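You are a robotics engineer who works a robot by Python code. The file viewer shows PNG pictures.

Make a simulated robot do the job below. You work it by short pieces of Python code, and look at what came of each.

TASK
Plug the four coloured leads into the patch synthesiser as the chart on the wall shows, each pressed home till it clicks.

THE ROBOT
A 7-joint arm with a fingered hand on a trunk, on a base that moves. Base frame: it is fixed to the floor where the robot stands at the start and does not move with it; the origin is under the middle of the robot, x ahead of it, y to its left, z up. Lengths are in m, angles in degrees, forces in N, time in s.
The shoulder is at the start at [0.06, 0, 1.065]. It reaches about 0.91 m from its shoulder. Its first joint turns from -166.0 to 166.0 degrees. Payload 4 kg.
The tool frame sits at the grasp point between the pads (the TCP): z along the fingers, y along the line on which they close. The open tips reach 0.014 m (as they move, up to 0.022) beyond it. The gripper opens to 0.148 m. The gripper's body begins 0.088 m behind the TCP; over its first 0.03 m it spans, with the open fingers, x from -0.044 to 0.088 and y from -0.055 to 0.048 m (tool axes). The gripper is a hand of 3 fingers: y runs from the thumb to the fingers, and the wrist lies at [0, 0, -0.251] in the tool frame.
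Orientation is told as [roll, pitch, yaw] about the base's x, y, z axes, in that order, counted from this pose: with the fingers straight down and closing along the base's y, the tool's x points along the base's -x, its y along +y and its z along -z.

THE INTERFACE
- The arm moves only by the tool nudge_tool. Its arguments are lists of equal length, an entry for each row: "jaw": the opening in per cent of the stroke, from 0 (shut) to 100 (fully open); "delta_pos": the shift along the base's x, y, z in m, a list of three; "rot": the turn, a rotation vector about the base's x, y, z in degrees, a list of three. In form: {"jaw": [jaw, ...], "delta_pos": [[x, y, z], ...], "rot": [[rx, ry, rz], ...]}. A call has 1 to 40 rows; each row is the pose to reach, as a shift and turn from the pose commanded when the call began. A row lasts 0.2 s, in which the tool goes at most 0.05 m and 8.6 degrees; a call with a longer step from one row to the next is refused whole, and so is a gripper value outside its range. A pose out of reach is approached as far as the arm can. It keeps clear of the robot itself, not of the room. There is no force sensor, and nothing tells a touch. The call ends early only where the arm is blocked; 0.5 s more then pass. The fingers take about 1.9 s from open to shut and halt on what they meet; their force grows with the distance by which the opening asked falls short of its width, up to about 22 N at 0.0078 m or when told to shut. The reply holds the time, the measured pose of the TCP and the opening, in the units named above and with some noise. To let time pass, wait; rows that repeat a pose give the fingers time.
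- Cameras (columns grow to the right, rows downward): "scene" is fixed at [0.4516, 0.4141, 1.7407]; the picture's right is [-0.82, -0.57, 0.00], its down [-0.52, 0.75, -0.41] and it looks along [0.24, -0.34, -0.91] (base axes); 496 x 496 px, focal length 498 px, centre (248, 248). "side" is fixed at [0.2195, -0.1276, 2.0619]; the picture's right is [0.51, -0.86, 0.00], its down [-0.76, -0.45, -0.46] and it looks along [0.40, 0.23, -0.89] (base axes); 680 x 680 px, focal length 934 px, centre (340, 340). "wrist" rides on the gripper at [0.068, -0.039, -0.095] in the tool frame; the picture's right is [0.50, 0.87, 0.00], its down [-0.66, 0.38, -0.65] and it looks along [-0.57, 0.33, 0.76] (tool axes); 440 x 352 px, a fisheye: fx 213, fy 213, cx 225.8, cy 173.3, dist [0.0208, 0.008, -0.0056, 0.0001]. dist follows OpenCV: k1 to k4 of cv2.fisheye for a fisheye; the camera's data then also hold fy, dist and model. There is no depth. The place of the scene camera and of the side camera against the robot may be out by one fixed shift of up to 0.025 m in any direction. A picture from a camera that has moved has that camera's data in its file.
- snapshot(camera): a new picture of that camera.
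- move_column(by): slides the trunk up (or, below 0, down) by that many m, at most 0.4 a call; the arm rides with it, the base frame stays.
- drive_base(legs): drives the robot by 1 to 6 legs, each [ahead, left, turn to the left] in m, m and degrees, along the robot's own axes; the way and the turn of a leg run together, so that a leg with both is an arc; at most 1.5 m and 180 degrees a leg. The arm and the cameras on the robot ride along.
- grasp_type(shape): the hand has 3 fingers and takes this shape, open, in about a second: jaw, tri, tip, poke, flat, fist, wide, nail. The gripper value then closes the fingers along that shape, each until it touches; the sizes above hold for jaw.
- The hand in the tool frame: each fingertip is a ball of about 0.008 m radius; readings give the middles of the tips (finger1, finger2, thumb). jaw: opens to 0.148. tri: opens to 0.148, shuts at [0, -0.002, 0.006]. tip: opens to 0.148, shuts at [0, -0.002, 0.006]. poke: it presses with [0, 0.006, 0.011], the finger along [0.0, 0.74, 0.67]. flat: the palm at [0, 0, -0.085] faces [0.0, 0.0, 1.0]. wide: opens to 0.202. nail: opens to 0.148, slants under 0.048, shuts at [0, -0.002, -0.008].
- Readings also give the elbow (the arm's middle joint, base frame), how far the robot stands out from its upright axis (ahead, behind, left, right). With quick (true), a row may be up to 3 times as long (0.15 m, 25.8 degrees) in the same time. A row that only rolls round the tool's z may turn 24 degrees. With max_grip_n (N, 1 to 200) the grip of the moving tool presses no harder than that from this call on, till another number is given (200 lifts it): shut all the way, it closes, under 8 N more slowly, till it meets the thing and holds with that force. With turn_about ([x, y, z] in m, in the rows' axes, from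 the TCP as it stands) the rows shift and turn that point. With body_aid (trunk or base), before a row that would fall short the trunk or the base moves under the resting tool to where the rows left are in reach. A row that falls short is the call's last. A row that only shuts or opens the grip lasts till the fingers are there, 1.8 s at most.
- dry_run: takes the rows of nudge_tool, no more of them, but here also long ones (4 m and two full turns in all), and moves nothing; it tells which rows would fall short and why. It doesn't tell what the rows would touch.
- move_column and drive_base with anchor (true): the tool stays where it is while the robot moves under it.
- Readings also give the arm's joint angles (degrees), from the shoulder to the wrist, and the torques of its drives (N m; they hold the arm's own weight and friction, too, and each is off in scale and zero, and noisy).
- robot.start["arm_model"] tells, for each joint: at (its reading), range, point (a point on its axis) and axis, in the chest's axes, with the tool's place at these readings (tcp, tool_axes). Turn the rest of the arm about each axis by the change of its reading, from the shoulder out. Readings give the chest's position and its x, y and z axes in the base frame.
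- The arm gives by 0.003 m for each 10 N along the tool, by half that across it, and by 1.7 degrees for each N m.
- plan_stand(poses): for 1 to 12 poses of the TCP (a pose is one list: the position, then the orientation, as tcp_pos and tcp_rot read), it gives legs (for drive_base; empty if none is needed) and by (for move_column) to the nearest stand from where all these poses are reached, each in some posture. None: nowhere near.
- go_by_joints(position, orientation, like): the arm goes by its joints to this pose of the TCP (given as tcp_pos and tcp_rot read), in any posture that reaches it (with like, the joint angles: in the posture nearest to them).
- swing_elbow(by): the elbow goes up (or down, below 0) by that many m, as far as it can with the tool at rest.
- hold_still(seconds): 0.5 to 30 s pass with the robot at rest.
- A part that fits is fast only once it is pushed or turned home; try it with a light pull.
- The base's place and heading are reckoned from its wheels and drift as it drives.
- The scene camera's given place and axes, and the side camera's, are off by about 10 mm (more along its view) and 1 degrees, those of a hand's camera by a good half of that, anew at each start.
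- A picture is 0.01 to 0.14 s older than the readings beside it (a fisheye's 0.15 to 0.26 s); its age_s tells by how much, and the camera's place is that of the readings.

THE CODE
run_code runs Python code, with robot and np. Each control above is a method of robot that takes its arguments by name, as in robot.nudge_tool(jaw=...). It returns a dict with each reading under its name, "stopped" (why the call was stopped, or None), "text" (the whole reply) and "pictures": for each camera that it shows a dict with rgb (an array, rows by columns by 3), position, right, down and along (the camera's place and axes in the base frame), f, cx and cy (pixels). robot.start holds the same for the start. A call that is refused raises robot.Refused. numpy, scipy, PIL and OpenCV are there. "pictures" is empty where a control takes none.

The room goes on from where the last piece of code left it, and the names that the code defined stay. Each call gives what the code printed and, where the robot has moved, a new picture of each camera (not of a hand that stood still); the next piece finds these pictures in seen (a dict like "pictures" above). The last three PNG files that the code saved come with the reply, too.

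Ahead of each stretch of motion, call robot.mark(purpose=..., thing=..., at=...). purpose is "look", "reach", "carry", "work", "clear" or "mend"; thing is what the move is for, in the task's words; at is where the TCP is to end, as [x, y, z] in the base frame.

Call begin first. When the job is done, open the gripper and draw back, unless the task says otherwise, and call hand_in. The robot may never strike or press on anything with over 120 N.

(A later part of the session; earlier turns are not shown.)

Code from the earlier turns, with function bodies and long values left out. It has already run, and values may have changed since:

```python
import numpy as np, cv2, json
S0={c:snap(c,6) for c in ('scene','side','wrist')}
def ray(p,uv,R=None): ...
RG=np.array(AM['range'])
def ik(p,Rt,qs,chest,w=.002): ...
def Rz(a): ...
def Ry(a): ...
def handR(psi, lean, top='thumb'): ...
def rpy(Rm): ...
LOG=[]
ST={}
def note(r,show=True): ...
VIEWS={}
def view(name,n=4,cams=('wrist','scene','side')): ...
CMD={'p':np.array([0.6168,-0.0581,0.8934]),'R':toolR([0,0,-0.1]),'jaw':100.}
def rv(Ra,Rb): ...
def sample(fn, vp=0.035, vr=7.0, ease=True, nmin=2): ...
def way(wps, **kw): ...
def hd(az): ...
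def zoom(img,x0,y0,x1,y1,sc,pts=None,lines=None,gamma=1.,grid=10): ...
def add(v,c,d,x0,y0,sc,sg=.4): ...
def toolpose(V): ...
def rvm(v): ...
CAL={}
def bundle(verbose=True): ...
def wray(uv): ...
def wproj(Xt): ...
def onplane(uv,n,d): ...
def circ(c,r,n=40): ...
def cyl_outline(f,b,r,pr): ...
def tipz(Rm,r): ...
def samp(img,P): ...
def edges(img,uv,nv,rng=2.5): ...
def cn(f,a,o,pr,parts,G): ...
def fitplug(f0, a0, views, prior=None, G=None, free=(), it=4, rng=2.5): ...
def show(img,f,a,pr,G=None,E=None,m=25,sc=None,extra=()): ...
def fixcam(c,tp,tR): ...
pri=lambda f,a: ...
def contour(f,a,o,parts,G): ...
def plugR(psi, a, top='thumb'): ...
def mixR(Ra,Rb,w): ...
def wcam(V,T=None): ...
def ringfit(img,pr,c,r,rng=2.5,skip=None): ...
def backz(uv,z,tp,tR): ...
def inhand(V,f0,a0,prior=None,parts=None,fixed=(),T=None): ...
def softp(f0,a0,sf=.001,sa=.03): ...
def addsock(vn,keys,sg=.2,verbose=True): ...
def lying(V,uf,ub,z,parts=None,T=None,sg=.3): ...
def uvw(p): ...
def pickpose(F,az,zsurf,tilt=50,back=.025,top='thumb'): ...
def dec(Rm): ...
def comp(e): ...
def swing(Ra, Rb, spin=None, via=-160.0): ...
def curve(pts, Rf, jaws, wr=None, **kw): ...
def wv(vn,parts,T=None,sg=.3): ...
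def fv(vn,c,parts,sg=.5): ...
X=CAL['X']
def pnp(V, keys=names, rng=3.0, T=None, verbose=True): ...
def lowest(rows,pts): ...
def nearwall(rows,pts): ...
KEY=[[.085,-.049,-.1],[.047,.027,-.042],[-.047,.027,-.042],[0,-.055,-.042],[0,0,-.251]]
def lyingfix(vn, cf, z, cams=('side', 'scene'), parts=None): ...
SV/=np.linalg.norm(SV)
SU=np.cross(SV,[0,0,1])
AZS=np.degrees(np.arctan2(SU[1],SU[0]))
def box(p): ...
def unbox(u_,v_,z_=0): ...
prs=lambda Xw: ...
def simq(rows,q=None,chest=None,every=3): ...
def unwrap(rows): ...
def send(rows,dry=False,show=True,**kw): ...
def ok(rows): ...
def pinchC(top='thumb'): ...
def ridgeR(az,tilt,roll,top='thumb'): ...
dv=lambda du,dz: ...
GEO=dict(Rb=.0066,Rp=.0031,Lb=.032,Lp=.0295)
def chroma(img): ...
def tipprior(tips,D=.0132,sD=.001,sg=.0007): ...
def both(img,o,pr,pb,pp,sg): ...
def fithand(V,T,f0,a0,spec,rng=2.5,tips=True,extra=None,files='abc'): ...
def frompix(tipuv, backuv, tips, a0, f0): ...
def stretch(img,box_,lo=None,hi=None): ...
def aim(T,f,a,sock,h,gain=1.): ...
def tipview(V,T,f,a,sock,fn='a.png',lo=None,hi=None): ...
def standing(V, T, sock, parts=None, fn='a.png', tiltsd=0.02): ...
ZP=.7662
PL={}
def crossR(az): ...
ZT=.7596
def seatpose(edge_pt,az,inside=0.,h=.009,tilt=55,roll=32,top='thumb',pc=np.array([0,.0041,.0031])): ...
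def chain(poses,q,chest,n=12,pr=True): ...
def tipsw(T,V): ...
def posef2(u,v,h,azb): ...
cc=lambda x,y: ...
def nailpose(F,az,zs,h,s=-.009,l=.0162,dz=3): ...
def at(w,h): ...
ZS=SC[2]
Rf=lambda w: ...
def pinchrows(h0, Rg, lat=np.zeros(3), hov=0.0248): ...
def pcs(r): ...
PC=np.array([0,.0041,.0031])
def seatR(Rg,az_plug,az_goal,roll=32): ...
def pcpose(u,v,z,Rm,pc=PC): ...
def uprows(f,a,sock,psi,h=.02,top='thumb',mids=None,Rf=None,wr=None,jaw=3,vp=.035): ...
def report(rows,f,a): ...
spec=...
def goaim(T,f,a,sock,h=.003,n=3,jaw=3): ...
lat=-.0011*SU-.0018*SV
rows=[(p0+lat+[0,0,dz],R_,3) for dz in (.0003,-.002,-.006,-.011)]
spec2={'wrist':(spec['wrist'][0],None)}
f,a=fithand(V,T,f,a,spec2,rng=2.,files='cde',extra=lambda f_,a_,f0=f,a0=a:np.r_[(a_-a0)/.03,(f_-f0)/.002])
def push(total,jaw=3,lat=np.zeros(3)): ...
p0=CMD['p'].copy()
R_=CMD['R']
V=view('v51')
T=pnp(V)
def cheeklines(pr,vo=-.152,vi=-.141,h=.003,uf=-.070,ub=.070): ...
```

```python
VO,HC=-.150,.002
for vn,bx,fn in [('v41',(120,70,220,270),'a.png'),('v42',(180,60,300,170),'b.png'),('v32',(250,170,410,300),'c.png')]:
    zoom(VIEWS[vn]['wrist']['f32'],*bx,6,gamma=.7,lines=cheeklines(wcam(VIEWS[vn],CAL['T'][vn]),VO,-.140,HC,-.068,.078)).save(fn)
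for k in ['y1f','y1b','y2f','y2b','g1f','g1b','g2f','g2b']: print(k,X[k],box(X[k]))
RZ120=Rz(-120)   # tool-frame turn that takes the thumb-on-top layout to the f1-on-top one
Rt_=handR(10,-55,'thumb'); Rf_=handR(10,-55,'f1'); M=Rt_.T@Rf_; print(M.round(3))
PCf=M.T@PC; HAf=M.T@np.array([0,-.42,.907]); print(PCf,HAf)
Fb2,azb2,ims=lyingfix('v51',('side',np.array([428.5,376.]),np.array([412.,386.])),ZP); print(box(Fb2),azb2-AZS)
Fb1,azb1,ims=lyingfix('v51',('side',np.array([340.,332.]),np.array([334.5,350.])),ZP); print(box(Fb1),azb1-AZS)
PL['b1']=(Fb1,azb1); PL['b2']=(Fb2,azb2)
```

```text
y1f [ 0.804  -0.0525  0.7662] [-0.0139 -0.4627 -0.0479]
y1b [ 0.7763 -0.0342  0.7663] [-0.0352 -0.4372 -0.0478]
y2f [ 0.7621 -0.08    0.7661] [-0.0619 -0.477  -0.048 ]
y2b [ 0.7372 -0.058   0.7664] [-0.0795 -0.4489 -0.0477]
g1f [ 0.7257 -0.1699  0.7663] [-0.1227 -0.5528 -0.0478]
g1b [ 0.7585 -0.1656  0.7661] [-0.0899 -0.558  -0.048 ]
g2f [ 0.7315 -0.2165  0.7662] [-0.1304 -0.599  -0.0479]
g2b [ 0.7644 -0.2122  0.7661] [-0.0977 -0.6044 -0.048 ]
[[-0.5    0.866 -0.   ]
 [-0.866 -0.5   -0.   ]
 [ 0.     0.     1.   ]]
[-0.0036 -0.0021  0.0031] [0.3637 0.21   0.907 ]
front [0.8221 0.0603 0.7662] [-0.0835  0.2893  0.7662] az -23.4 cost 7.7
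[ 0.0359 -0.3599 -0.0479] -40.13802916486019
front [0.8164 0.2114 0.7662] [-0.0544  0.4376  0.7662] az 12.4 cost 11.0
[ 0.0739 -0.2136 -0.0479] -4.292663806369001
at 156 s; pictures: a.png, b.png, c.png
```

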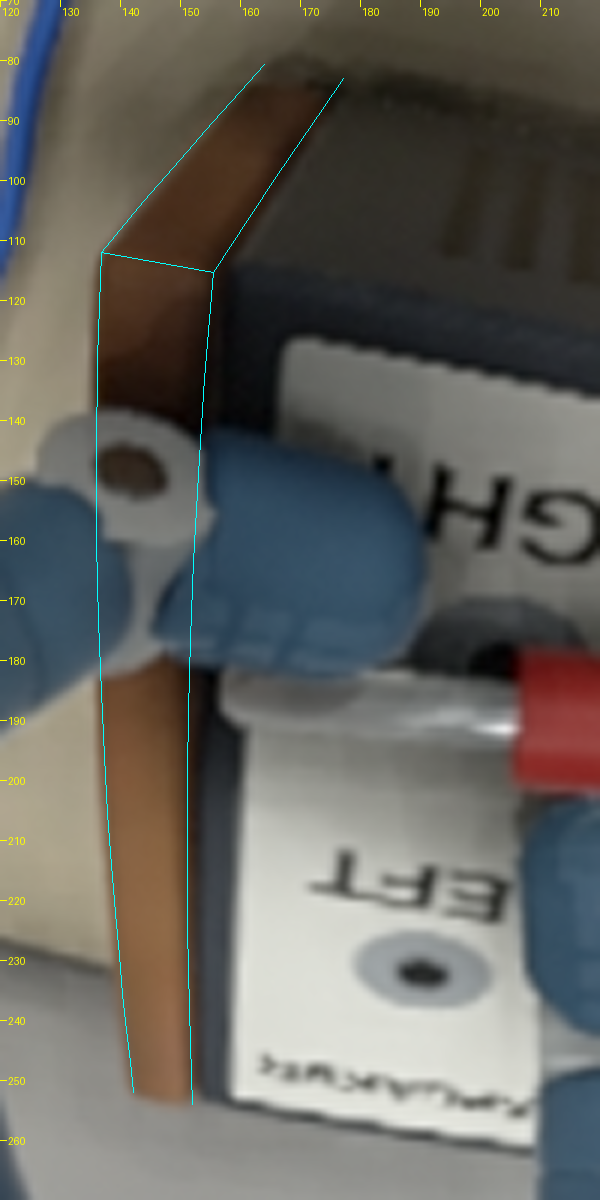

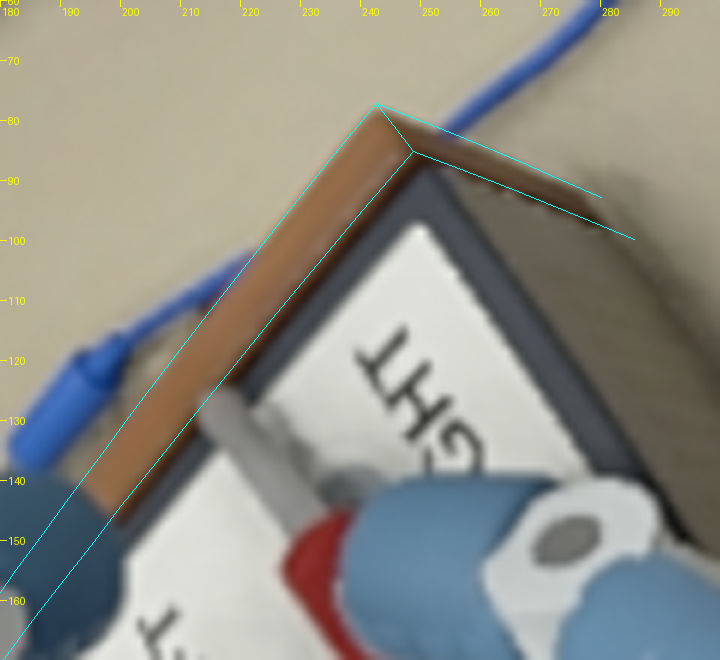

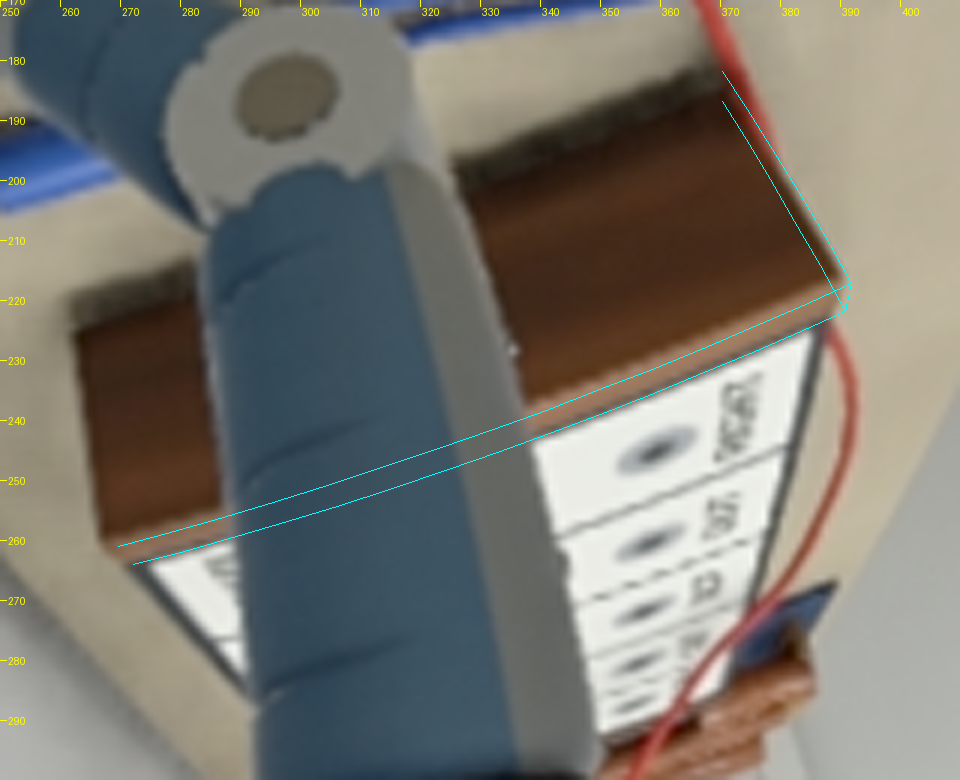

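```python
def cheekpose(u,top,z=.009,roll=32):
    Rr=ridgeR(AZS,55,roll,top); pc=PC if top=='thumb' else PCf
    return unbox(u,VO,HC+z)-Rr@pc,Rr
def uppose(sock,psi,top,h=.02):
    a_=np.array([0,-.42,.907]); f_=np.array([0,-.007,.022])
    if top=='f1': a_=M.T@a_; f_=M.T@f_
    Ri=plugR(psi,a_,top); return X[sock]+[0,0,h]-Ri@(f_+.0295*a_),Ri
def seq(poses,q,chest,n=10,kinds=None):
    Q=[q.copy()];worst=0
    for k,((pa,Ra),(pb,Rb)) in enumerate(zip(poses,poses[1:])):
        Rf=(lambda w:mixR(Ra,Rb,w)) if not kinds or kinds[k] is None else swing(Ra,Rb,*kinds[k])
        for w in np.linspace(0,1,n+1)[1:]:
            q,e=ik(pa+(pb-pa)*w,Rf(w),q,chest); Q.append(q); worst=max(worst,e)
    return np.array(Q),worst
def summ(Q,n=10):
    mg=np.minimum(Q-RG[:,0],RG[:,1]-Q).min(); st=np.abs(np.diff(Q,axis=0)).max()
    return 'margin %.0f maxstep %.0f min|j6| %.0f'%(mg,st,np.abs(Q[:,5]).min())
Y1=(X['y1f'],np.degrees(np.arctan2(*(X['y1f']-X['y1b'])[1::-1]))); print(Y1)
qv=np.array([0,25,5,80,0,75,-40.])
for top in ['f1','thumb']:
  for ch_ in [(.196,.133,.70),(.196,.133,.62),(.10,.133,.74),(.12,.05,.72),(.12,.2,.75),(.196,.0,.70)]:
    ch_=np.array(ch_)
    for nm,(F_,az_),sock in [('b1',(Fb1,azb1+6),'FIN'),('b2',(Fb2,azb2),'EOUT'),('y1',Y1,'EIN')]:
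        Pk=pickpose(F_,az_,ZT,55,.022,top); P0=(Pk[0]+[-.05,0,.1],handR(az_,-15,top))
        q0_=qv.copy(); q0_[6]=-150 if top=='thumb' else -40
        q0_,e=ik(*P0,q0_,ch_)
        Q,w=seq([P0,Pk,cheekpose(.0,top),uppose(sock,-110,top)],q0_,ch_,kinds=[None,None,(-127,-160)])
        print(top,ch_,nm,summ(Q),'err %.2f'%w,Q[10].round(0),Q[20].round(0),Q[30].round(0))
```

```text
(array([ 0.804 , -0.0525,  0.7662]), np.float64(-33.43858509471969))
f1 [0.196 0.133 0.7  ] b1 margin 0 maxstep 62 min|j6| 17 err 0.01 [ -6.   0.  -5. 116.  56.  17.  -5.] [ -5.  -9.  -8. 121.  69.  36.  10.] [-62.  41. -93.  58.  72. 108. 172.]
f1 [0.196 0.133 0.7  ] b2 margin 0 maxstep 16 min|j6| 15 err 0.00 [-18.   3. -16. 114. -61.  24. 135.] [-78. -27. -62. 121.  11.  17.  58.] [-72.  18. -76.  74.  41.  92. 172.]
f1 [0.196 0.133 0.7  ] y1 margin 1 maxstep 17 min|j6| 16 err 0.00 [-13.   4. -24. 113. -58.  21. 131.] [-79. -28. -62. 121.   7.  17.  61.] [-53.  31. -72.  59.  56. 101. 171.]
f1 [0.196 0.133 0.62 ] b1 margin 0 maxstep 75 min|j6| 27 err 3.12 [ -6.  -3.  -5. 105.  31.  27.  22.] [ -7. -11.  -9. 108.  52.  42.  31.] [ -57.   42. -104.   49.   86.  115.  172.]
f1 [0.196 0.133 0.62 ] b2 margin 0 maxstep 58 min|j6| 29 err 0.47 [ -9.  -0.  -6. 102. -42.  33. 113.] [-40. -14. -35. 108.  40.  36.  39.] [-59.  30. -92.  52.  65. 115. 172.]
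f1 [0.196 0.133 0.62 ] y1 margin 0 maxstep 49 min|j6| 29 err 2.21 [  4.   0.  -6. 101. -39.  32. 109.] [-30. -13. -28. 108.  45.  38.  36.] [-48.  38. -92.  44.  79. 115. 172.]
f1 [0.1   0.133 0.74 ] b1 margin 0 maxstep 76 min|j6| 11 err 1.36 [ 18.  19.  23. 101.  42.  11.   4.] [ 33.  11.  34. 108.  71.  29.   4.] [-44.  53. -91.  44.  90. 106. 172.]
f1 [0.1   0.133 0.74 ] b2 margin 0 maxstep 63 min|j6| 10 err 0.01 [-33.  25. -41.  97. -26.  13. 109.] [ 60.  21.  70. 108.  48.  18.  19.] [-37.  29. -44.  58.  43.  91. 172.]
f1 [0.1   0.133 0.74 ] y1 margin 0 maxstep 90 min|j6| 11 err 0.70 [-23.  25. -39.  96. -26.  14. 110.] [ 51.  15.  56. 108.  62.  24.   9.] [-34.  52. -86.  37.  89. 109. 172.]
f1 [0.12 0.05 0.72] b1 margin 0 maxstep 92 min|j6| 9 err 3.94 [ -5.  15.   9. 101.  18.   9.  37.] [ 22.   7.  35. 109.  67.  21.  15.] [-56.  52. -94.  50.  90. 101. 172.]
f1 [0.12 0.05 0.72] b2 margin 0 maxstep 73 min|j6| 12 err 0.46 [-43.  21. -38.  98. -43.  24. 129.] [  8.   6.  19. 109.  70.  23.  14.] [ -55.   52. -101.   53.   89.  112.  172.]
f1 [0.12 0.05 0.72] y1 margin 0 maxstep 44 min|j6| 13 err 2.82 [-37.  20. -42. 100. -43.  23. 130.] [ -5.   6.   6. 109.  72.  24.  12.] [-48.  52. -92.  45.  90. 104. 172.]
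f1 [0.12 0.2  0.75] b1 margin 0 maxstep 44 min|j6| 19 err 0.01 [ 21.  17.  15. 105.  68.  19. -25.] [ 25.   8.  14. 111.  76.  41.  -5.] [-33.  33. -43.  53.  45.  92. 172.]
f1 [0.12 0.2  0.75] b2 margin 0 maxstep 47 min|j6| 7 err 0.01 [-24.  22. -38. 103. -12.   7.  90.] [ 76.  23.  77. 111.  48.  23.  12.] [ -9.  17.  -6.  70.  25.  83. 172.]
f1 [0.12 0.2  0.75] y1 margin 0 maxstep 50 min|j6| 8 err 0.01 [-11.  24. -35.  99. -11.   8.  89.] [ 72.  18.  69. 111.  59.  28.   4.] [-17.  31. -22.  50.  35.  91. 172.]
f1 [0.196 0.    0.7  ] b1 margin 0 maxstep 72 min|j6| 10 err 4.58 [-30.   5.  -9. 111. -13.  10.  75.] [-28.  -5.  -6. 117.  59.  15.  32.] [ -72.   52. -104.   60.   90.  103.  172.]
f1 [0.196 0.    0.7  ] b2 margin 0 maxstep 44 min|j6| 9 err 1.17 [-37.   8. -16. 108. -62.  39. 148.] [-89. -12. -60. 117.  11.   9.  74.] [ -72.   53. -114.   65.   90.  115.  172.]
f1 [0.196 0.    0.7  ] y1 margin 0 maxstep 32 min|j6| 9 err 2.99 [-23.   4. -12. 112. -65.  39. 149.] [-90. -12. -61. 117.   7.   9.  77.] [ -65.   51. -104.   57.   90.  107.  172.]
thumb [0.196 0.133 0.7  ] b1 margin 0 maxstep 17 min|j6| 12 err 0.00 [  81.   18.   95.  116.  -33.   12. -166.] [  95.   34.  117.  121.  -20.   18. -155.] [ 11.  26.  58.  58. -10.  85. -32.]
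thumb [0.196 0.133 0.7  ] b2 margin 0 maxstep 19 min|j6| 15 err 0.00 [  -2.    3.    1.  114.  -62.   24. -104.] [ -81.  -30.  -63.  121.   -1.   17. -172.] [-70.  16. -72.  74.  38.  91. -66.]
thumb [0.196 0.133 0.7  ] y1 margin 0 maxstep 18 min|j6| 15 err 0.00 [   5.    3.   -5.  113.  -60.   22. -108.] [ -81.  -30.  -63.  121.   -1.   17. -172.] [-163.  -25. -125.   59.   -5.   86.  -39.]
thumb [0.196 0.133 0.62 ] b1 margin 0 maxstep 25 min|j6| 45 err 0.35 [  71.   45.  113.  105.  -71.   48. -142.] [  77.   52.  126.  108.  -58.   45. -124.] [-13.  40.  69.  13. -39. 113. -30.]
thumb [0.196 0.133 0.62 ] b2 margin 0 maxstep 19 min|j6| 29 err 0.00 [  -6.   -0.   -3.  102.  -42.   33. -127.] [ -74.  -26.  -55.  108.    4.   30. -172.] [-52.  22. -66.  49.  48. 109. -61.]
thumb [0.196 0.133 0.62 ] y1 margin 0 maxstep 38 min|j6| 29 err 0.28 [   7.    0.   -3.  101.  -39.   32. -131.] [ -74.  -26.  -55.  108.    4.   30. -172.] [-20.  36. -26.  14.  44. 115. -46.]
thumb [0.1   0.133 0.74 ] b1 margin 0 maxstep 17 min|j6| 55 err 0.00 [  51.   73.  105.  101. -104.   57. -138.] [  56.   79.  117.  108.  -93.   55. -118.] [ -2.  56.  97.  28. -64. 102. -30.]
thumb [0.1   0.133 0.74 ] b2 margin 0 maxstep 18 min|j6| 10 err 0.00 [ -23.   22.  -26.   97.  -46.   17. -114.] [  67.   34.   86.  108.   -9.   13. -172.] [ 13.  29.  45.  58.  -3.  83. -45.]
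thumb [0.1   0.133 0.74 ] y1 margin 0 maxstep 23 min|j6| 11 err 0.00 [ -14.   23.  -28.   96.  -43.   16. -117.] [  67.   34.   86.  108.   -9.   13. -172.] [ -3.  45.  37.  26.  -9.  96. -45.]
thumb [0.12 0.05 0.72] b1 margin 0 maxstep 18 min|j6| 13 err 1.06 [  33.   24.   57.  101.  -61.   16. -135.] [  59.   29.   89.  109.  -40.   13. -132.] [-21.  50.  47.  13. -26.  98. -33.]
thumb [0.12 0.05 0.72] b2 margin 0 maxstep 26 min|j6| 10 err 0.00 [ -26.   18.  -16.   98.  -57.   29. -101.] [  58.   21.   82.  109.    5.   10. -172.] [ -3.  30.  38.  50.  -4.  85. -37.]
thumb [0.12 0.05 0.72] y1 margin 0 maxstep 35 min|j6| 10 err 0.70 [ -17.   17.  -16.  100.  -59.   29. -100.] [  58.   21.   82.  109.    5.   10. -172.] [-17.  49.  30.  13.  -8. 100. -39.]
thumb [0.12 0.2  0.75] b1 margin 0 maxstep 10 min|j6| 47 err 0.00 [  63.   70.  103.  105.  -96.   49. -143.] [  69.   76.  114.  111.  -81.   47. -128.] [ 21.  49.  89.  53. -42.  91. -29.]
thumb [0.12 0.2  0.75] b2 margin 0 maxstep 22 min|j6| 7 err 0.00 [ -18.   20.  -30.  102.  -35.    8. -130.] [  79.   42.   93.  111.  -17.   18. -172.] [ 32.  24.  56.  70.  -1.  80. -52.]
thumb [0.12 0.2  0.75] y1 margin 0 maxstep 24 min|j6| 8 err 0.00 [  -6.   23.  -28.   99.  -29.    9. -135.] [  79.   42.   93.  111.  -17.   18. -172.] [ 17.  35.  48.  50.  -7.  87. -49.]
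thumb [0.196 0.    0.7  ] b1 margin 0 maxstep 34 min|j6| 9 err 0.02 [ -14.    5.    8.  111.  -22.   10. -157.] [  88.   13.  118.  117.    2.    9. -158.] [132. -45. 119.  23.  64. 102. -38.]
thumb [0.196 0.    0.7  ] b2 margin 0 maxstep 25 min|j6| 9 err 0.01 [-21.   7.   2. 108. -65.  41. -91.] [ -86.  -11.  -58.  117.   17.    9. -172.] [-68.  26. -62.  60.  44.  91. -52.]
thumb [0.196 0.    0.7  ] y1 margin 0 maxstep 30 min|j6| 9 err 0.00 [ -9.   4.   3. 112. -66.  40. -91.] [ -86.  -11.  -58.  117.   17.    9. -172.] [-50.  40. -61.  36.  59. 100. -48.]
at 156 s; pictures: none, as the robot has not moved
```

```python
top='f1'
Y2=(X['y2f'],np.degrees(np.arctan2(*(X['y2f']-X['y2b'])[1::-1])))
for ch_ in [(.196,.133,.70),(.196,.133,.66),(.196,.2,.68),(.23,.18,.68)]:
    ch_=np.array(ch_)
    for nm,(F_,az_),sock,psi,spin in [('b1',(Fb1,azb1+6),'FIN',-72,-90),('b2',(Fb2,azb2),'EOUT',-75,-90),('y1',Y1,'EIN',-75,-90),('y2',Y2,'TOUT',-68,-90),('y2',Y2,'TOUT',-165,180),('y2',Y2,'FOUT',-165,180)]:
        Pk=pickpose(F_,az_,ZT,55,.022,top); P0=(Pk[0]+[-.05,0,.1],handR(az_,-15,top))
        q0_=qv.copy(); q0_[6]=70
        q0_,e=ik(*P0,q0_,ch_)
        Q,w=seq([P0,Pk,cheekpose(.0,top),uppose(sock,psi,top)],q0_,ch_,kinds=[None,None,(spin,-160)],n=14)
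        print(ch_,nm,sock,summ(Q),'err %.2f'%w,Q[14].round(0),Q[28].round(0),Q[42].round(0))
print([ (e['time_s'],e['joint angles']) for e in LOG[::6]])
```

```text
[0.196 0.133 0.7  ] b1 FIN margin 0 maxstep 18 min|j6| 17 err 0.00 [  6.   0.   7. 116.  56.  17.  -5.] [  7.  -9.   4. 121.  71.  37.   9.] [-18.  41.   3.  21.  25. 115. 164.]
[0.196 0.133 0.7  ] b2 EOUT margin 1 maxstep 13 min|j6| 15 err 0.00 [ -5.   3.  -2. 114. -62.  24. 136.] [-64. -19. -56. 121.  43.  22.  29.] [-47.  29. -64.  57.  53. 114. 139.]
[0.196 0.133 0.7  ] y1 EIN margin 0 maxstep 35 min|j6| 15 err 0.02 [  2.   3.  -8. 113. -60.  22. 132.] [-65. -19. -56. 121.  42.  21.  30.] [-18.  38. -17.  28.  39. 115. 156.]
[0.196 0.133 0.7  ] y2 TOUT margin 0 maxstep 15 min|j6| 17 err 2.18 [  7.  -0.  -3. 117. -65.  28. 141.] [-78. -27. -62. 121.  11.  17.  57.] [-164.  -28. -113.   63.   -1.   90.  172.]
[0.196 0.133 0.7  ] y2 TOUT margin 25 maxstep 16 min|j6| 17 err 0.00 [  7.  -0.  -3. 117. -65.  28. 141.] [-78. -27. -62. 121.  11.  17.  57.] [-84.  10. -48.  74.  -2.  76. -97.]
[0.196 0.133 0.7  ] y2 FOUT margin 25 maxstep 19 min|j6| 17 err 0.00 [  7.  -0.  -3. 117. -65.  28. 141.] [-78. -27. -62. 121.  11.  17.  57.] [ -94.    7.  -64.   79.   -1.   74. -103.]
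[0.196 0.133 0.66 ] b1 FIN margin 0 maxstep 29 min|j6| 22 err 1.71 [  5.  -2.   6. 111.  41.  22.  11.] [  5. -10.   1. 115.  62.  40.  20.] [-12.  41.  36.  17.   0. 115. 171.]
[0.196 0.133 0.66 ] b2 EOUT margin 0 maxstep 20 min|j6| 22 err 0.01 [ -3.   1.  -0. 108. -50.  28. 122.] [-42. -14. -38. 115.  48.  32.  30.] [-24.  25. -23.  42.  38. 115. 153.]
[0.196 0.133 0.66 ] y1 EIN margin 0 maxstep 65 min|j6| 22 err 1.54 [  6.   2.  -4. 107. -48.  26. 119.] [-38. -13. -35. 115.  50.  32.  28.] [ -4.  40.  38.  20.   0. 115. 169.]
[0.196 0.133 0.66 ] y2 TOUT margin 0 maxstep 36 min|j6| 25 err 0.02 [  9.  -2.  -2. 111. -54.  31. 128.] [-60. -19. -51. 115.  33.  27.  41.] [-32.  31. -16.  32.  37. 115. 163.]
[0.196 0.133 0.66 ] y2 TOUT margin 18 maxstep 14 min|j6| 25 err 0.00 [  9.  -2.  -2. 111. -54.  31. 128.] [-60. -19. -51. 115.  33.  27.  41.] [-64.  11. -25.  63.  -6.  85. -95.]
[0.196 0.133 0.66 ] y2 FOUT margin 18 maxstep 14 min|j6| 25 err 0.00 [  9.  -2.  -2. 111. -54.  31. 128.] [-60. -19. -51. 115.  33.  27.  41.] [ -67.    7.  -35.   68.   -4.   82. -102.]
[0.196 0.2   0.68 ] b1 FIN margin 0 maxstep 33 min|j6| 27 err 0.21 [ 15.   0.   5. 113.  57.  27. -11.] [ 17.  -8.   1. 116.  67.  49.   8.] [ -1.  38.  36.  27.   4. 115. 164.]
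[0.196 0.2   0.68 ] b2 EOUT margin 2 maxstep 14 min|j6| 16 err 0.00 [  4.   2.  -4. 111. -44.  18. 111.] [-16.  -9. -29. 116.  62.  45.  11.] [-23.  21. -31.  54.  37. 113. 141.]
[0.196 0.2   0.68 ] y1 EIN margin 0 maxstep 54 min|j6| 16 err 0.41 [ 10.   5. -10. 107. -37.  17. 104.] [ -4.  -8. -18. 116.  64.  46.   9.] [  6.  37.  38.  29.   2. 115. 161.]
[0.196 0.2   0.68 ] y2 TOUT margin 2 maxstep 13 min|j6| 18 err 0.00 [ 13.   2.  -8. 111. -50.  21. 120.] [-38. -12. -46. 116.  56.  40.  14.] [-43.  24. -44.  53.  43. 113. 145.]
[0.196 0.2   0.68 ] y2 TOUT margin 20 maxstep 13 min|j6| 18 err 0.00 [ 13.   2.  -8. 111. -50.  21. 120.] [-38. -12. -46. 116.  56.  40.  14.] [-52.   1. -15.  78.  -9.  78. -98.]
[0.196 0.2   0.68 ] y2 FOUT margin 20 maxstep 13 min|j6| 18 err 0.00 [ 13.   2.  -8. 111. -50.  21. 120.] [-38. -12. -46. 116.  56.  40.  14.] [ -53.   -2.  -23.   81.   -7.   77. -106.]
[0.23 0.18 0.68] b1 FIN margin 5 maxstep 12 min|j6| 25 err 0.00 [  3.  -6.  -4. 119.  56.  25.  -9.] [  4. -15.  -8. 122.  64.  45.  11.] [-15.  26.  -1.  43.  27. 110. 156.]
[0.23 0.18 0.68] b2 EOUT margin 0 maxstep 12 min|j6| 17 err 0.00 [ 10.  -4.   5. 117. -48.  20. 117.] [-56. -28. -50. 122.  26.  27.  41.] [-51.  21. -66.  64.  45. 115. 135.]
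[0.23 0.18 0.68] y1 EIN margin 0 maxstep 22 min|j6| 17 err 0.01 [ 15.  -1.  -3. 114. -44.  18. 112.] [-49. -25. -47. 122.  37.  29.  32.] [-22.  28. -29.  44.  41. 115. 147.]
[0.23 0.18 0.68] y2 TOUT margin 3 maxstep 12 min|j6| 19 err 0.00 [ 20.  -5.  -0. 118. -53.  22. 123.] [-62. -32. -53. 122.  15.  25.  51.] [-62.  23. -65.  61.  48. 112. 143.]
[0.23 0.18 0.68] y2 TOUT margin 24 maxstep 16 min|j6| 19 err 0.00 [ 20.  -5.  -0. 118. -53.  22. 123.] [-62. -32. -53. 122.  15.  25.  51.] [-87.  -2. -42.  81. -14.  79. -90.]
[0.23 0.18 0.68] y2 FOUT margin 24 maxstep 16 min|j6| 19 err 0.00 [ 20.  -5.  -0. 118. -53.  22. 123.] [-62. -32. -53. 122.  15.  25.  51.] [-97. -10. -52.  85. -19.  79. -92.]
[(2.1, [9.7, 2.6, 0.5, 114.8, 0.0, 62.6, -99.2]), (15.8, [-2.6, 2.5, 14.3, 112.1, -47.8, 25.4, -119.6]), (31.3, [-57.6, 39.0, 11.9, 48.8, -56.4, 83.9, -98.9]), (57.5, [-46.0, 32.7, 17.6, 63.4, -63.4, 95.7, 160.1]), (76.7, [-35.9, 39.0, 27.2, 74.1, -62.1, 104.1, -54.0]), (90.9, [-24.7, 18.8, 5.4, 80.1, 16.5, 65.1, -44.6]), (96.9, [-24.2, 19.8, 6.0, 84.4, 16.8, 60.6, -46.4]), (110.1, [0.9, 34.4, 10.6, 66.0, -6.1, 80.1, -138.2]), (122.5, [2.0, 19.6, 6.5, 95.2, -2.6, 65.2, -116.2]), (133.2, [-42.2, 25.8, 7.3, 88.4, -51.8, 94.3, -56.3]), (151.8, [-27.5, 12.8, 7.9, 90.4, 22.8, 60.7, -38.0])]
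at 156 s; pictures: none, as the robot has not moved
```

```python
def tri(obs):
    A=np.zeros((3,3));b=np.zeros(3)
    for c,uv in obs:
        d=ray(S0[c],np.array(uv,float),CAL['C'][c][0]); d=d/np.linalg.norm(d); o=CAL['C'][c][1]; Pm=np.eye(3)-np.outer(d,d); A+=Pm; b+=Pm@o
    return np.linalg.solve(A,b)
T43=pnp(VIEWS['v43'])
for ob in [[('side',(202.5,378.8)),('scene',(197.6,363.3))],[('side',(225.3,375.2)),('scene',(194.3,347.3))]]:
    Pk=tri(ob); print(((Pk-T43[0])@T43[1]).round(4), box(Pk).round(4))
ch_=np.array([.196,.133,.66])
for nm,(F_,az_),sock,psi,spin in [('b1',(Fb1,azb1+6),'FIN',-168,175),('b2',(Fb2,azb2),'EOUT',-170,175),('y1',Y1,'EIN',150,133),('y1',Y1,'EIN',-125,218),('y2',Y2,'LEFT',-170,175)]:
    Pk=pickpose(F_,az_,ZT,55,.022,top); P0=(Pk[0]+[-.05,0,.1],handR(az_,-15,top))
    q0_=qv.copy(); q0_[6]=70
    q0_,e=ik(*P0,q0_,ch_)
    Q,w=seq([P0,Pk,cheekpose(-.02,top),uppose(sock,psi,top)],q0_,ch_,kinds=[None,None,(spin,-160)],n=14)
    print(ch_,nm,sock,summ(Q),'err %.2f'%w,Q[14].round(0),Q[28].round(0),Q[42].round(0))
zoom(VIEWS['v51']['scene']['f32'],40,370,200,496,7,gamma=.8).save('a.png')
zoom(VIEWS['v51']['wrist']['f32'],120,110,340,330,5,gamma=.8).save('b.png')
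```

```text
pnp ['FOUT', 'EOUT'] shift mm [ 0.9 -1.7  0. ] deg [ 0.    0.   -0.02] cost 0.1
[ 0.047   0.013  -0.0401] [-0.0838 -0.0514  0.0271]
[ 0.0338  0.0051 -0.01  ] [-0.0663 -0.0783  0.0162]
[0.196 0.133 0.66 ] b1 FIN margin 17 maxstep 12 min|j6| 22 err 0.00 [  5.  -2.   6. 111.  41.  22.  11.] [  5. -14.  -0. 118.  62.  41.  19.] [-16.  19.  31.  52. -23.  89. -92.]
[0.196 0.133 0.66 ] b2 EOUT margin 16 maxstep 14 min|j6| 22 err 0.00 [ -3.   1.  -0. 108. -50.  28. 122.] [-49. -20. -41. 118.  37.  28.  38.] [ -57.    4.  -29.   71.   -6.   82. -102.]
[0.196 0.133 0.66 ] y1 EIN margin 11 maxstep 13 min|j6| 22 err 0.00 [  6.   2.  -4. 107. -48.  26. 119.] [-45. -19. -39. 118.  41.  30.  35.] [-35.  28.   3.  36. -25. 104. -62.]
[0.196 0.133 0.66 ] y1 EIN margin 9 maxstep 16 min|j6| 22 err 0.00 [  6.   2.  -4. 107. -48.  26. 119.] [-45. -19. -39. 118.  41.  30.  35.] [ -43.   21.  -42.   52.   33.   94. -163.]
[0.196 0.133 0.66 ] y2 LEFT margin 18 maxstep 17 min|j6| 25 err 0.00 [  9.  -2.  -2. 111. -54.  31. 128.] [-60. -24. -48. 118.  23.  25.  50.] [ -55.   17.  -50.   59.   14.   84. -119.]
at 156 s; pictures: a.png, b.png
```

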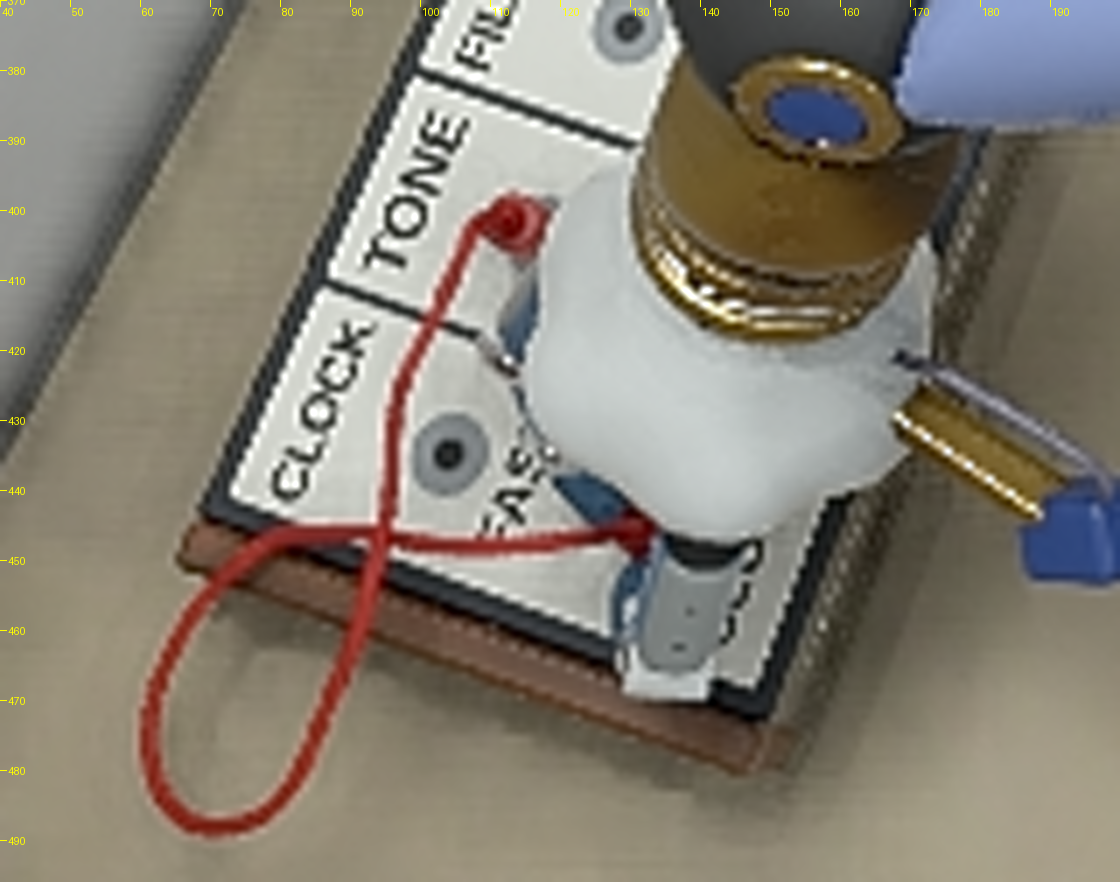

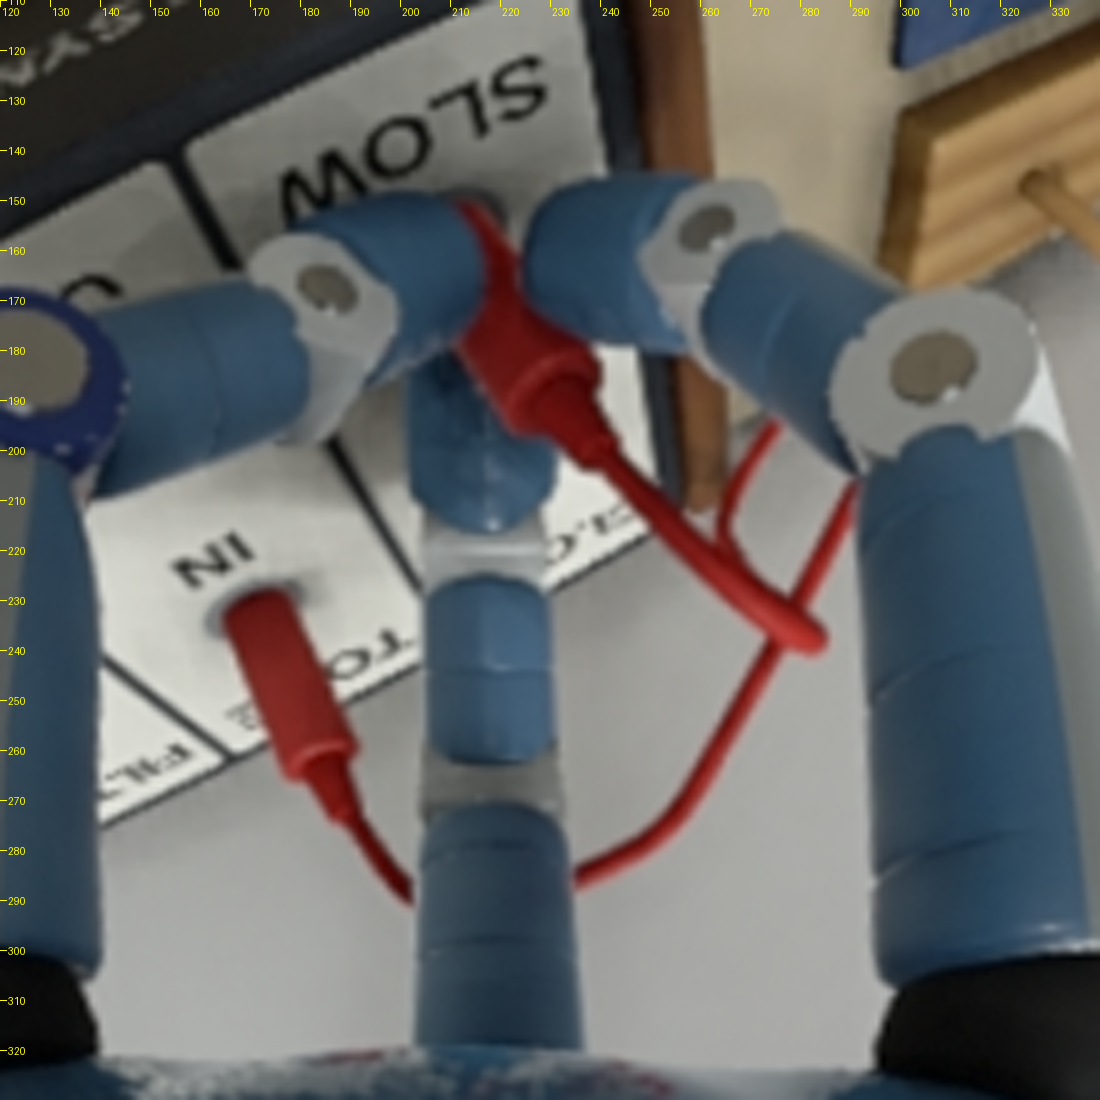

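```python
p0=CMD['p'].copy(); R0_=CMD['R']
OFF=np.array([.0005,-.002,-.001])
G,Rg=pickpose(Fb1,azb1+6,ZT,55,.022,'f1')
# keep the pinch's middle on the barrel although the hand is skewed
G=G+.022*(hd(azb1+6)-hd(azb1))
DZ=-.145
hov=G-OFF+[0,0,.03-DZ]
rel=[(p0-[0,0,.002],R0_,20)]
up=[(p0+[0,0,h],R0_,20) for h in(.006,.025,.052)]
sav=dict(CMD); CMD.update(p=up[-1][0],jaw=20.)
Rf=swing(R0_,Rg,spin=10,via=-160)
fly=curve([p0+[-.005,-.02,.10],(p0+hov)/2+[-.03,0,.06],hov],Rf,[20]*3,wr=[.1,.5,1],vp=.04)
CMD.update(sav)
rows=up+fly; print(len(rows),lowest(rows,KEY),nearwall(rows,KEY)); simq(rows); print(ok(rel+rows)); print([dec(x[1]).round(0) for x in rows[::3]])
```

```text
20 [np.float64(0.928), np.float64(0.903), np.float64(0.887), np.float64(0.86), np.float64(1.068)] [np.float64(-0.137), np.float64(-0.08), np.float64(-0.122), np.float64(-0.131), np.float64(-0.213)]
1 [-27.  13.   8.  94.  24.  57. -40.] 0.0
4 [-27.  11.   8.  87.  22.  65. -34.] 0.0
7 [-24.   2.   4.  92.  25.  64. -22.] 0.0
10 [-20.  -3.  -0.  98.  29.  57. -13.] 0.0
13 [-15.  -6.  -4. 104.  31.  49.  -4.] 0.0
16 [-12.  -6.  -6. 107.  33.  38.   6.] 0.0
19 [ -9.  -3.  -7. 107.  33.  27.  18.] 0.0
20 [ -9.  -2.  -7. 107.  33.  25.  20.] 0.0
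every row is in reach
True
[array([-93.,  28.,  68.]), array([-95.,  29.,  67.]), array([-107.,   33.,   60.]), array([-120.,   39.,   53.]), array([-134.,   44.,   46.]), array([-147.,   49.,   38.]), array([-160.,   54.,   31.])]
at 156 s; pictures: scene, wrist, side
```

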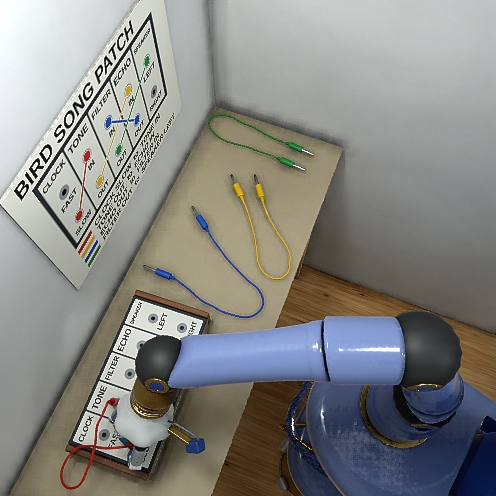

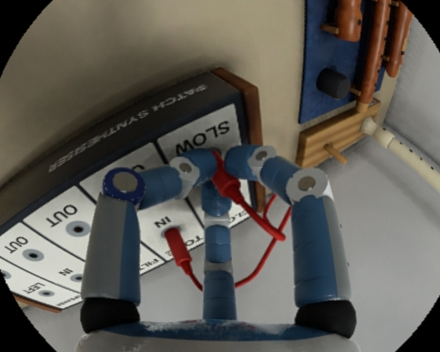

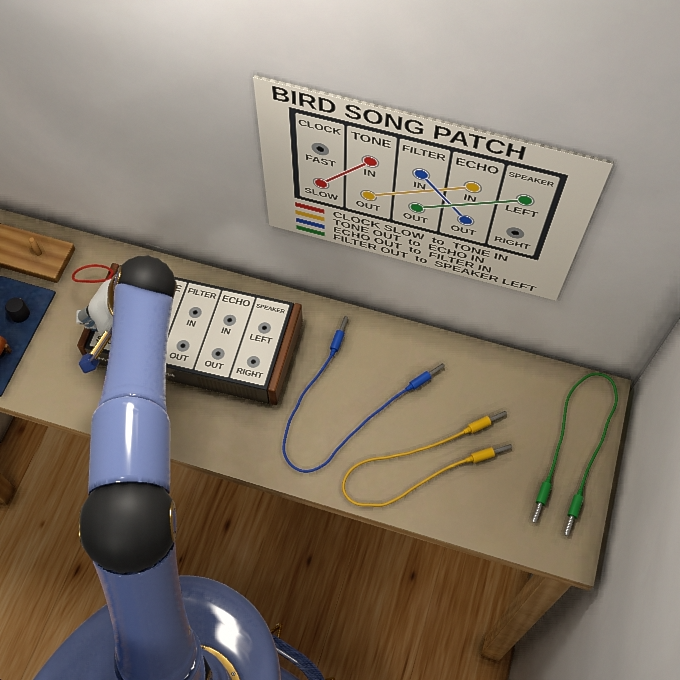

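```python
robot.mark(purpose='clear',thing='red lead',at=[float(x) for x in up[-1][0]])
r=send(rel+up,max_grip_n=8)
robot.mark(purpose='reach',thing='blue lead',at=[float(x) for x in G-OFF])
r=send(fly)
V=view('v52'); T=pnp(V)
zoom(V['side']['f32'],40,240,340,420,4,gamma=.8,grid=20).save('a.png')
print(r['chest position'],r['elbow'])
```

```text
t 156.9 err mm [-0.1  0.8  0.6] deg [-0.  -0.2 -0.2] w 0.0278 tips [[17.6, 10.0, 5.2], [-19.8, 8.9, 4.9], [-0.2, -20.2, 6.1]] 
  q [-27.2, 12.2, 8.3, 86.8, 21.9, 64.5, -36.1] tau [0.52, -11.18, 0.41, -6.6, 0.46, -0.21, 0.03]
t 160.8 err mm [-1.3 -1.1 -0.3] deg [0.1 0.1 0.2] w 0.0305 tips [[20.2, 11.5, 6.1], [-20.0, 10.6, 5.8], [0.8, -21.8, 6.0]] 
  q [-7.8, -2.6, -6.0, 106.9, 32.8, 25.7, 19.8] tau [-0.31, -8.44, 0.01, -7.13, 0.13, -0.72, 0.16]
pnp ['EIN', 'LEFT', 'RIGHT'] shift mm [-1.7 -1.7 -0.3] deg [-0.02 -0.01  0.15] cost 1.3
[0.1951, 0.1345, 0.8078] [0.277, 0.1304, 1.1438]
at 161 s; pictures: scene, wrist, side, a.png
```

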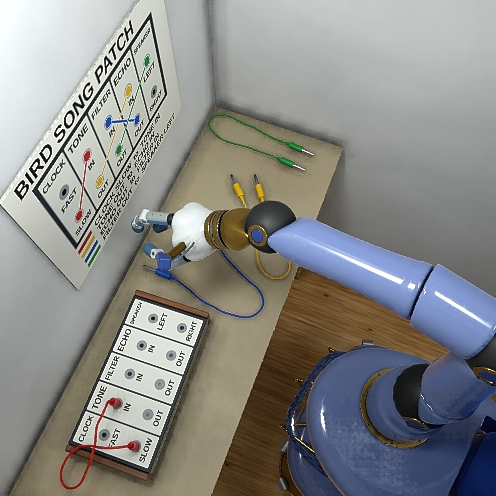

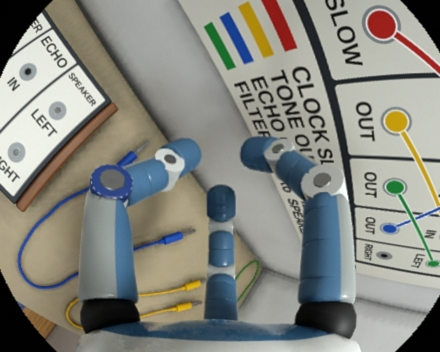

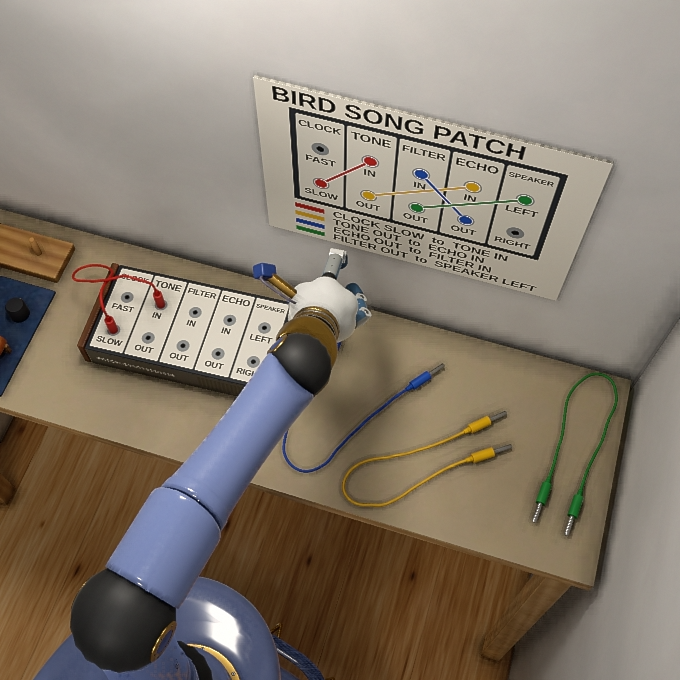

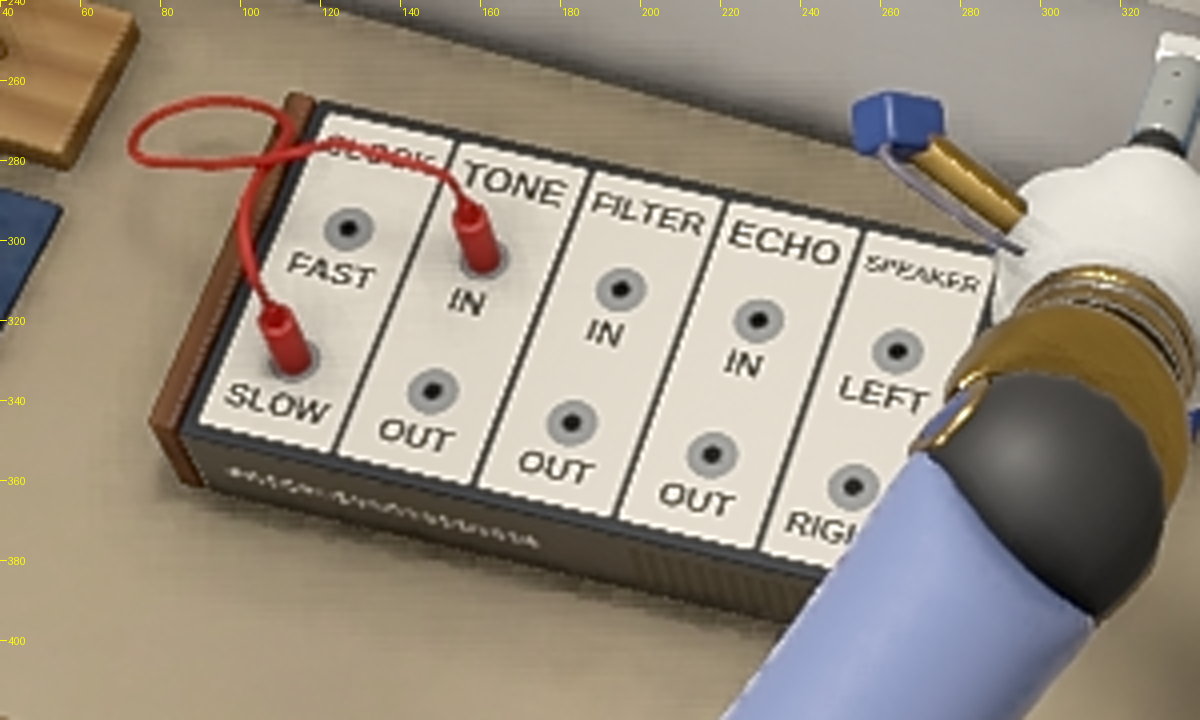

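```python
print([box(T[0]+T[1]@np.array(k)).round(3) for k in [[0,-.061,-.04],[.01,-.061,-.04],[-.01,-.061,-.04],[.085,-.049,-.1]]])
z0=ST['r']['chest position'][2]; pz=ST['r']['tcp_pos'][2]
r=note(robot.move_column(by=DZ))
CMD['p']=CMD['p']+[0,0,DZ]
V=view('v53'); T=pnp(V)
print(T[0]-CMD['p'], np.array(r['tcp_pos'])-CMD['p'])
pr=wcam(V,T); a=hd(azb1)
zoom(V['wrist']['f32'],110,80,310,260,6,gamma=.7,lines=[cyl_outline(Fb1,Fb1-.032*a,GEO['Rb'],pr),cyl_outline(Fb1+.0295*a,Fb1,.0031,pr)]).save('a.png')
tw=tipsw(T,V); print([( round((t-Fb1)@hd(azb1),4), round((t-Fb1)@hd(azb1+90),4), round(t[2]-ZT,4)) for t in tw])
```

```text
[array([-0.002, -0.162,  0.141]), array([ 0.003, -0.157,  0.148]), array([-0.007, -0.167,  0.134]), array([-0.007, -0.13 ,  0.241])]
t 163.1 tcp [0.7942, 0.2083, 0.8109] [35.6, 45.1, -116.2] w 0.0305 stopped None
 tips [[0.0202, 0.0115, 0.0061], [-0.02, 0.0106, 0.0058], [0.0008, -0.0218, 0.006]] 
 q [-11.2, -2.6, -9.2, 106.9, 32.6, 25.4, 19.9] tau [0.09, -7.69, 0.04, -6.83, 0.36, -0.77, 0.03] 
 base [0.1961, 0.132, -0.2] chest [0.1961, 0.1333, 0.6621]
too few sockets ['LEFT']
[ 0.0011 -0.0014 -0.0007] [-0.0003 -0.0003 -0.0014]
[(np.float64(-0.003), np.float64(0.0025), np.float64(0.0675)), (np.float64(-0.0213), np.float64(-0.0189), np.float64(0.0388)), (np.float64(-0.0241), np.float64(0.0195), np.float64(0.0401))]
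at 163 s; pictures: scene, wrist, side, a.png
```

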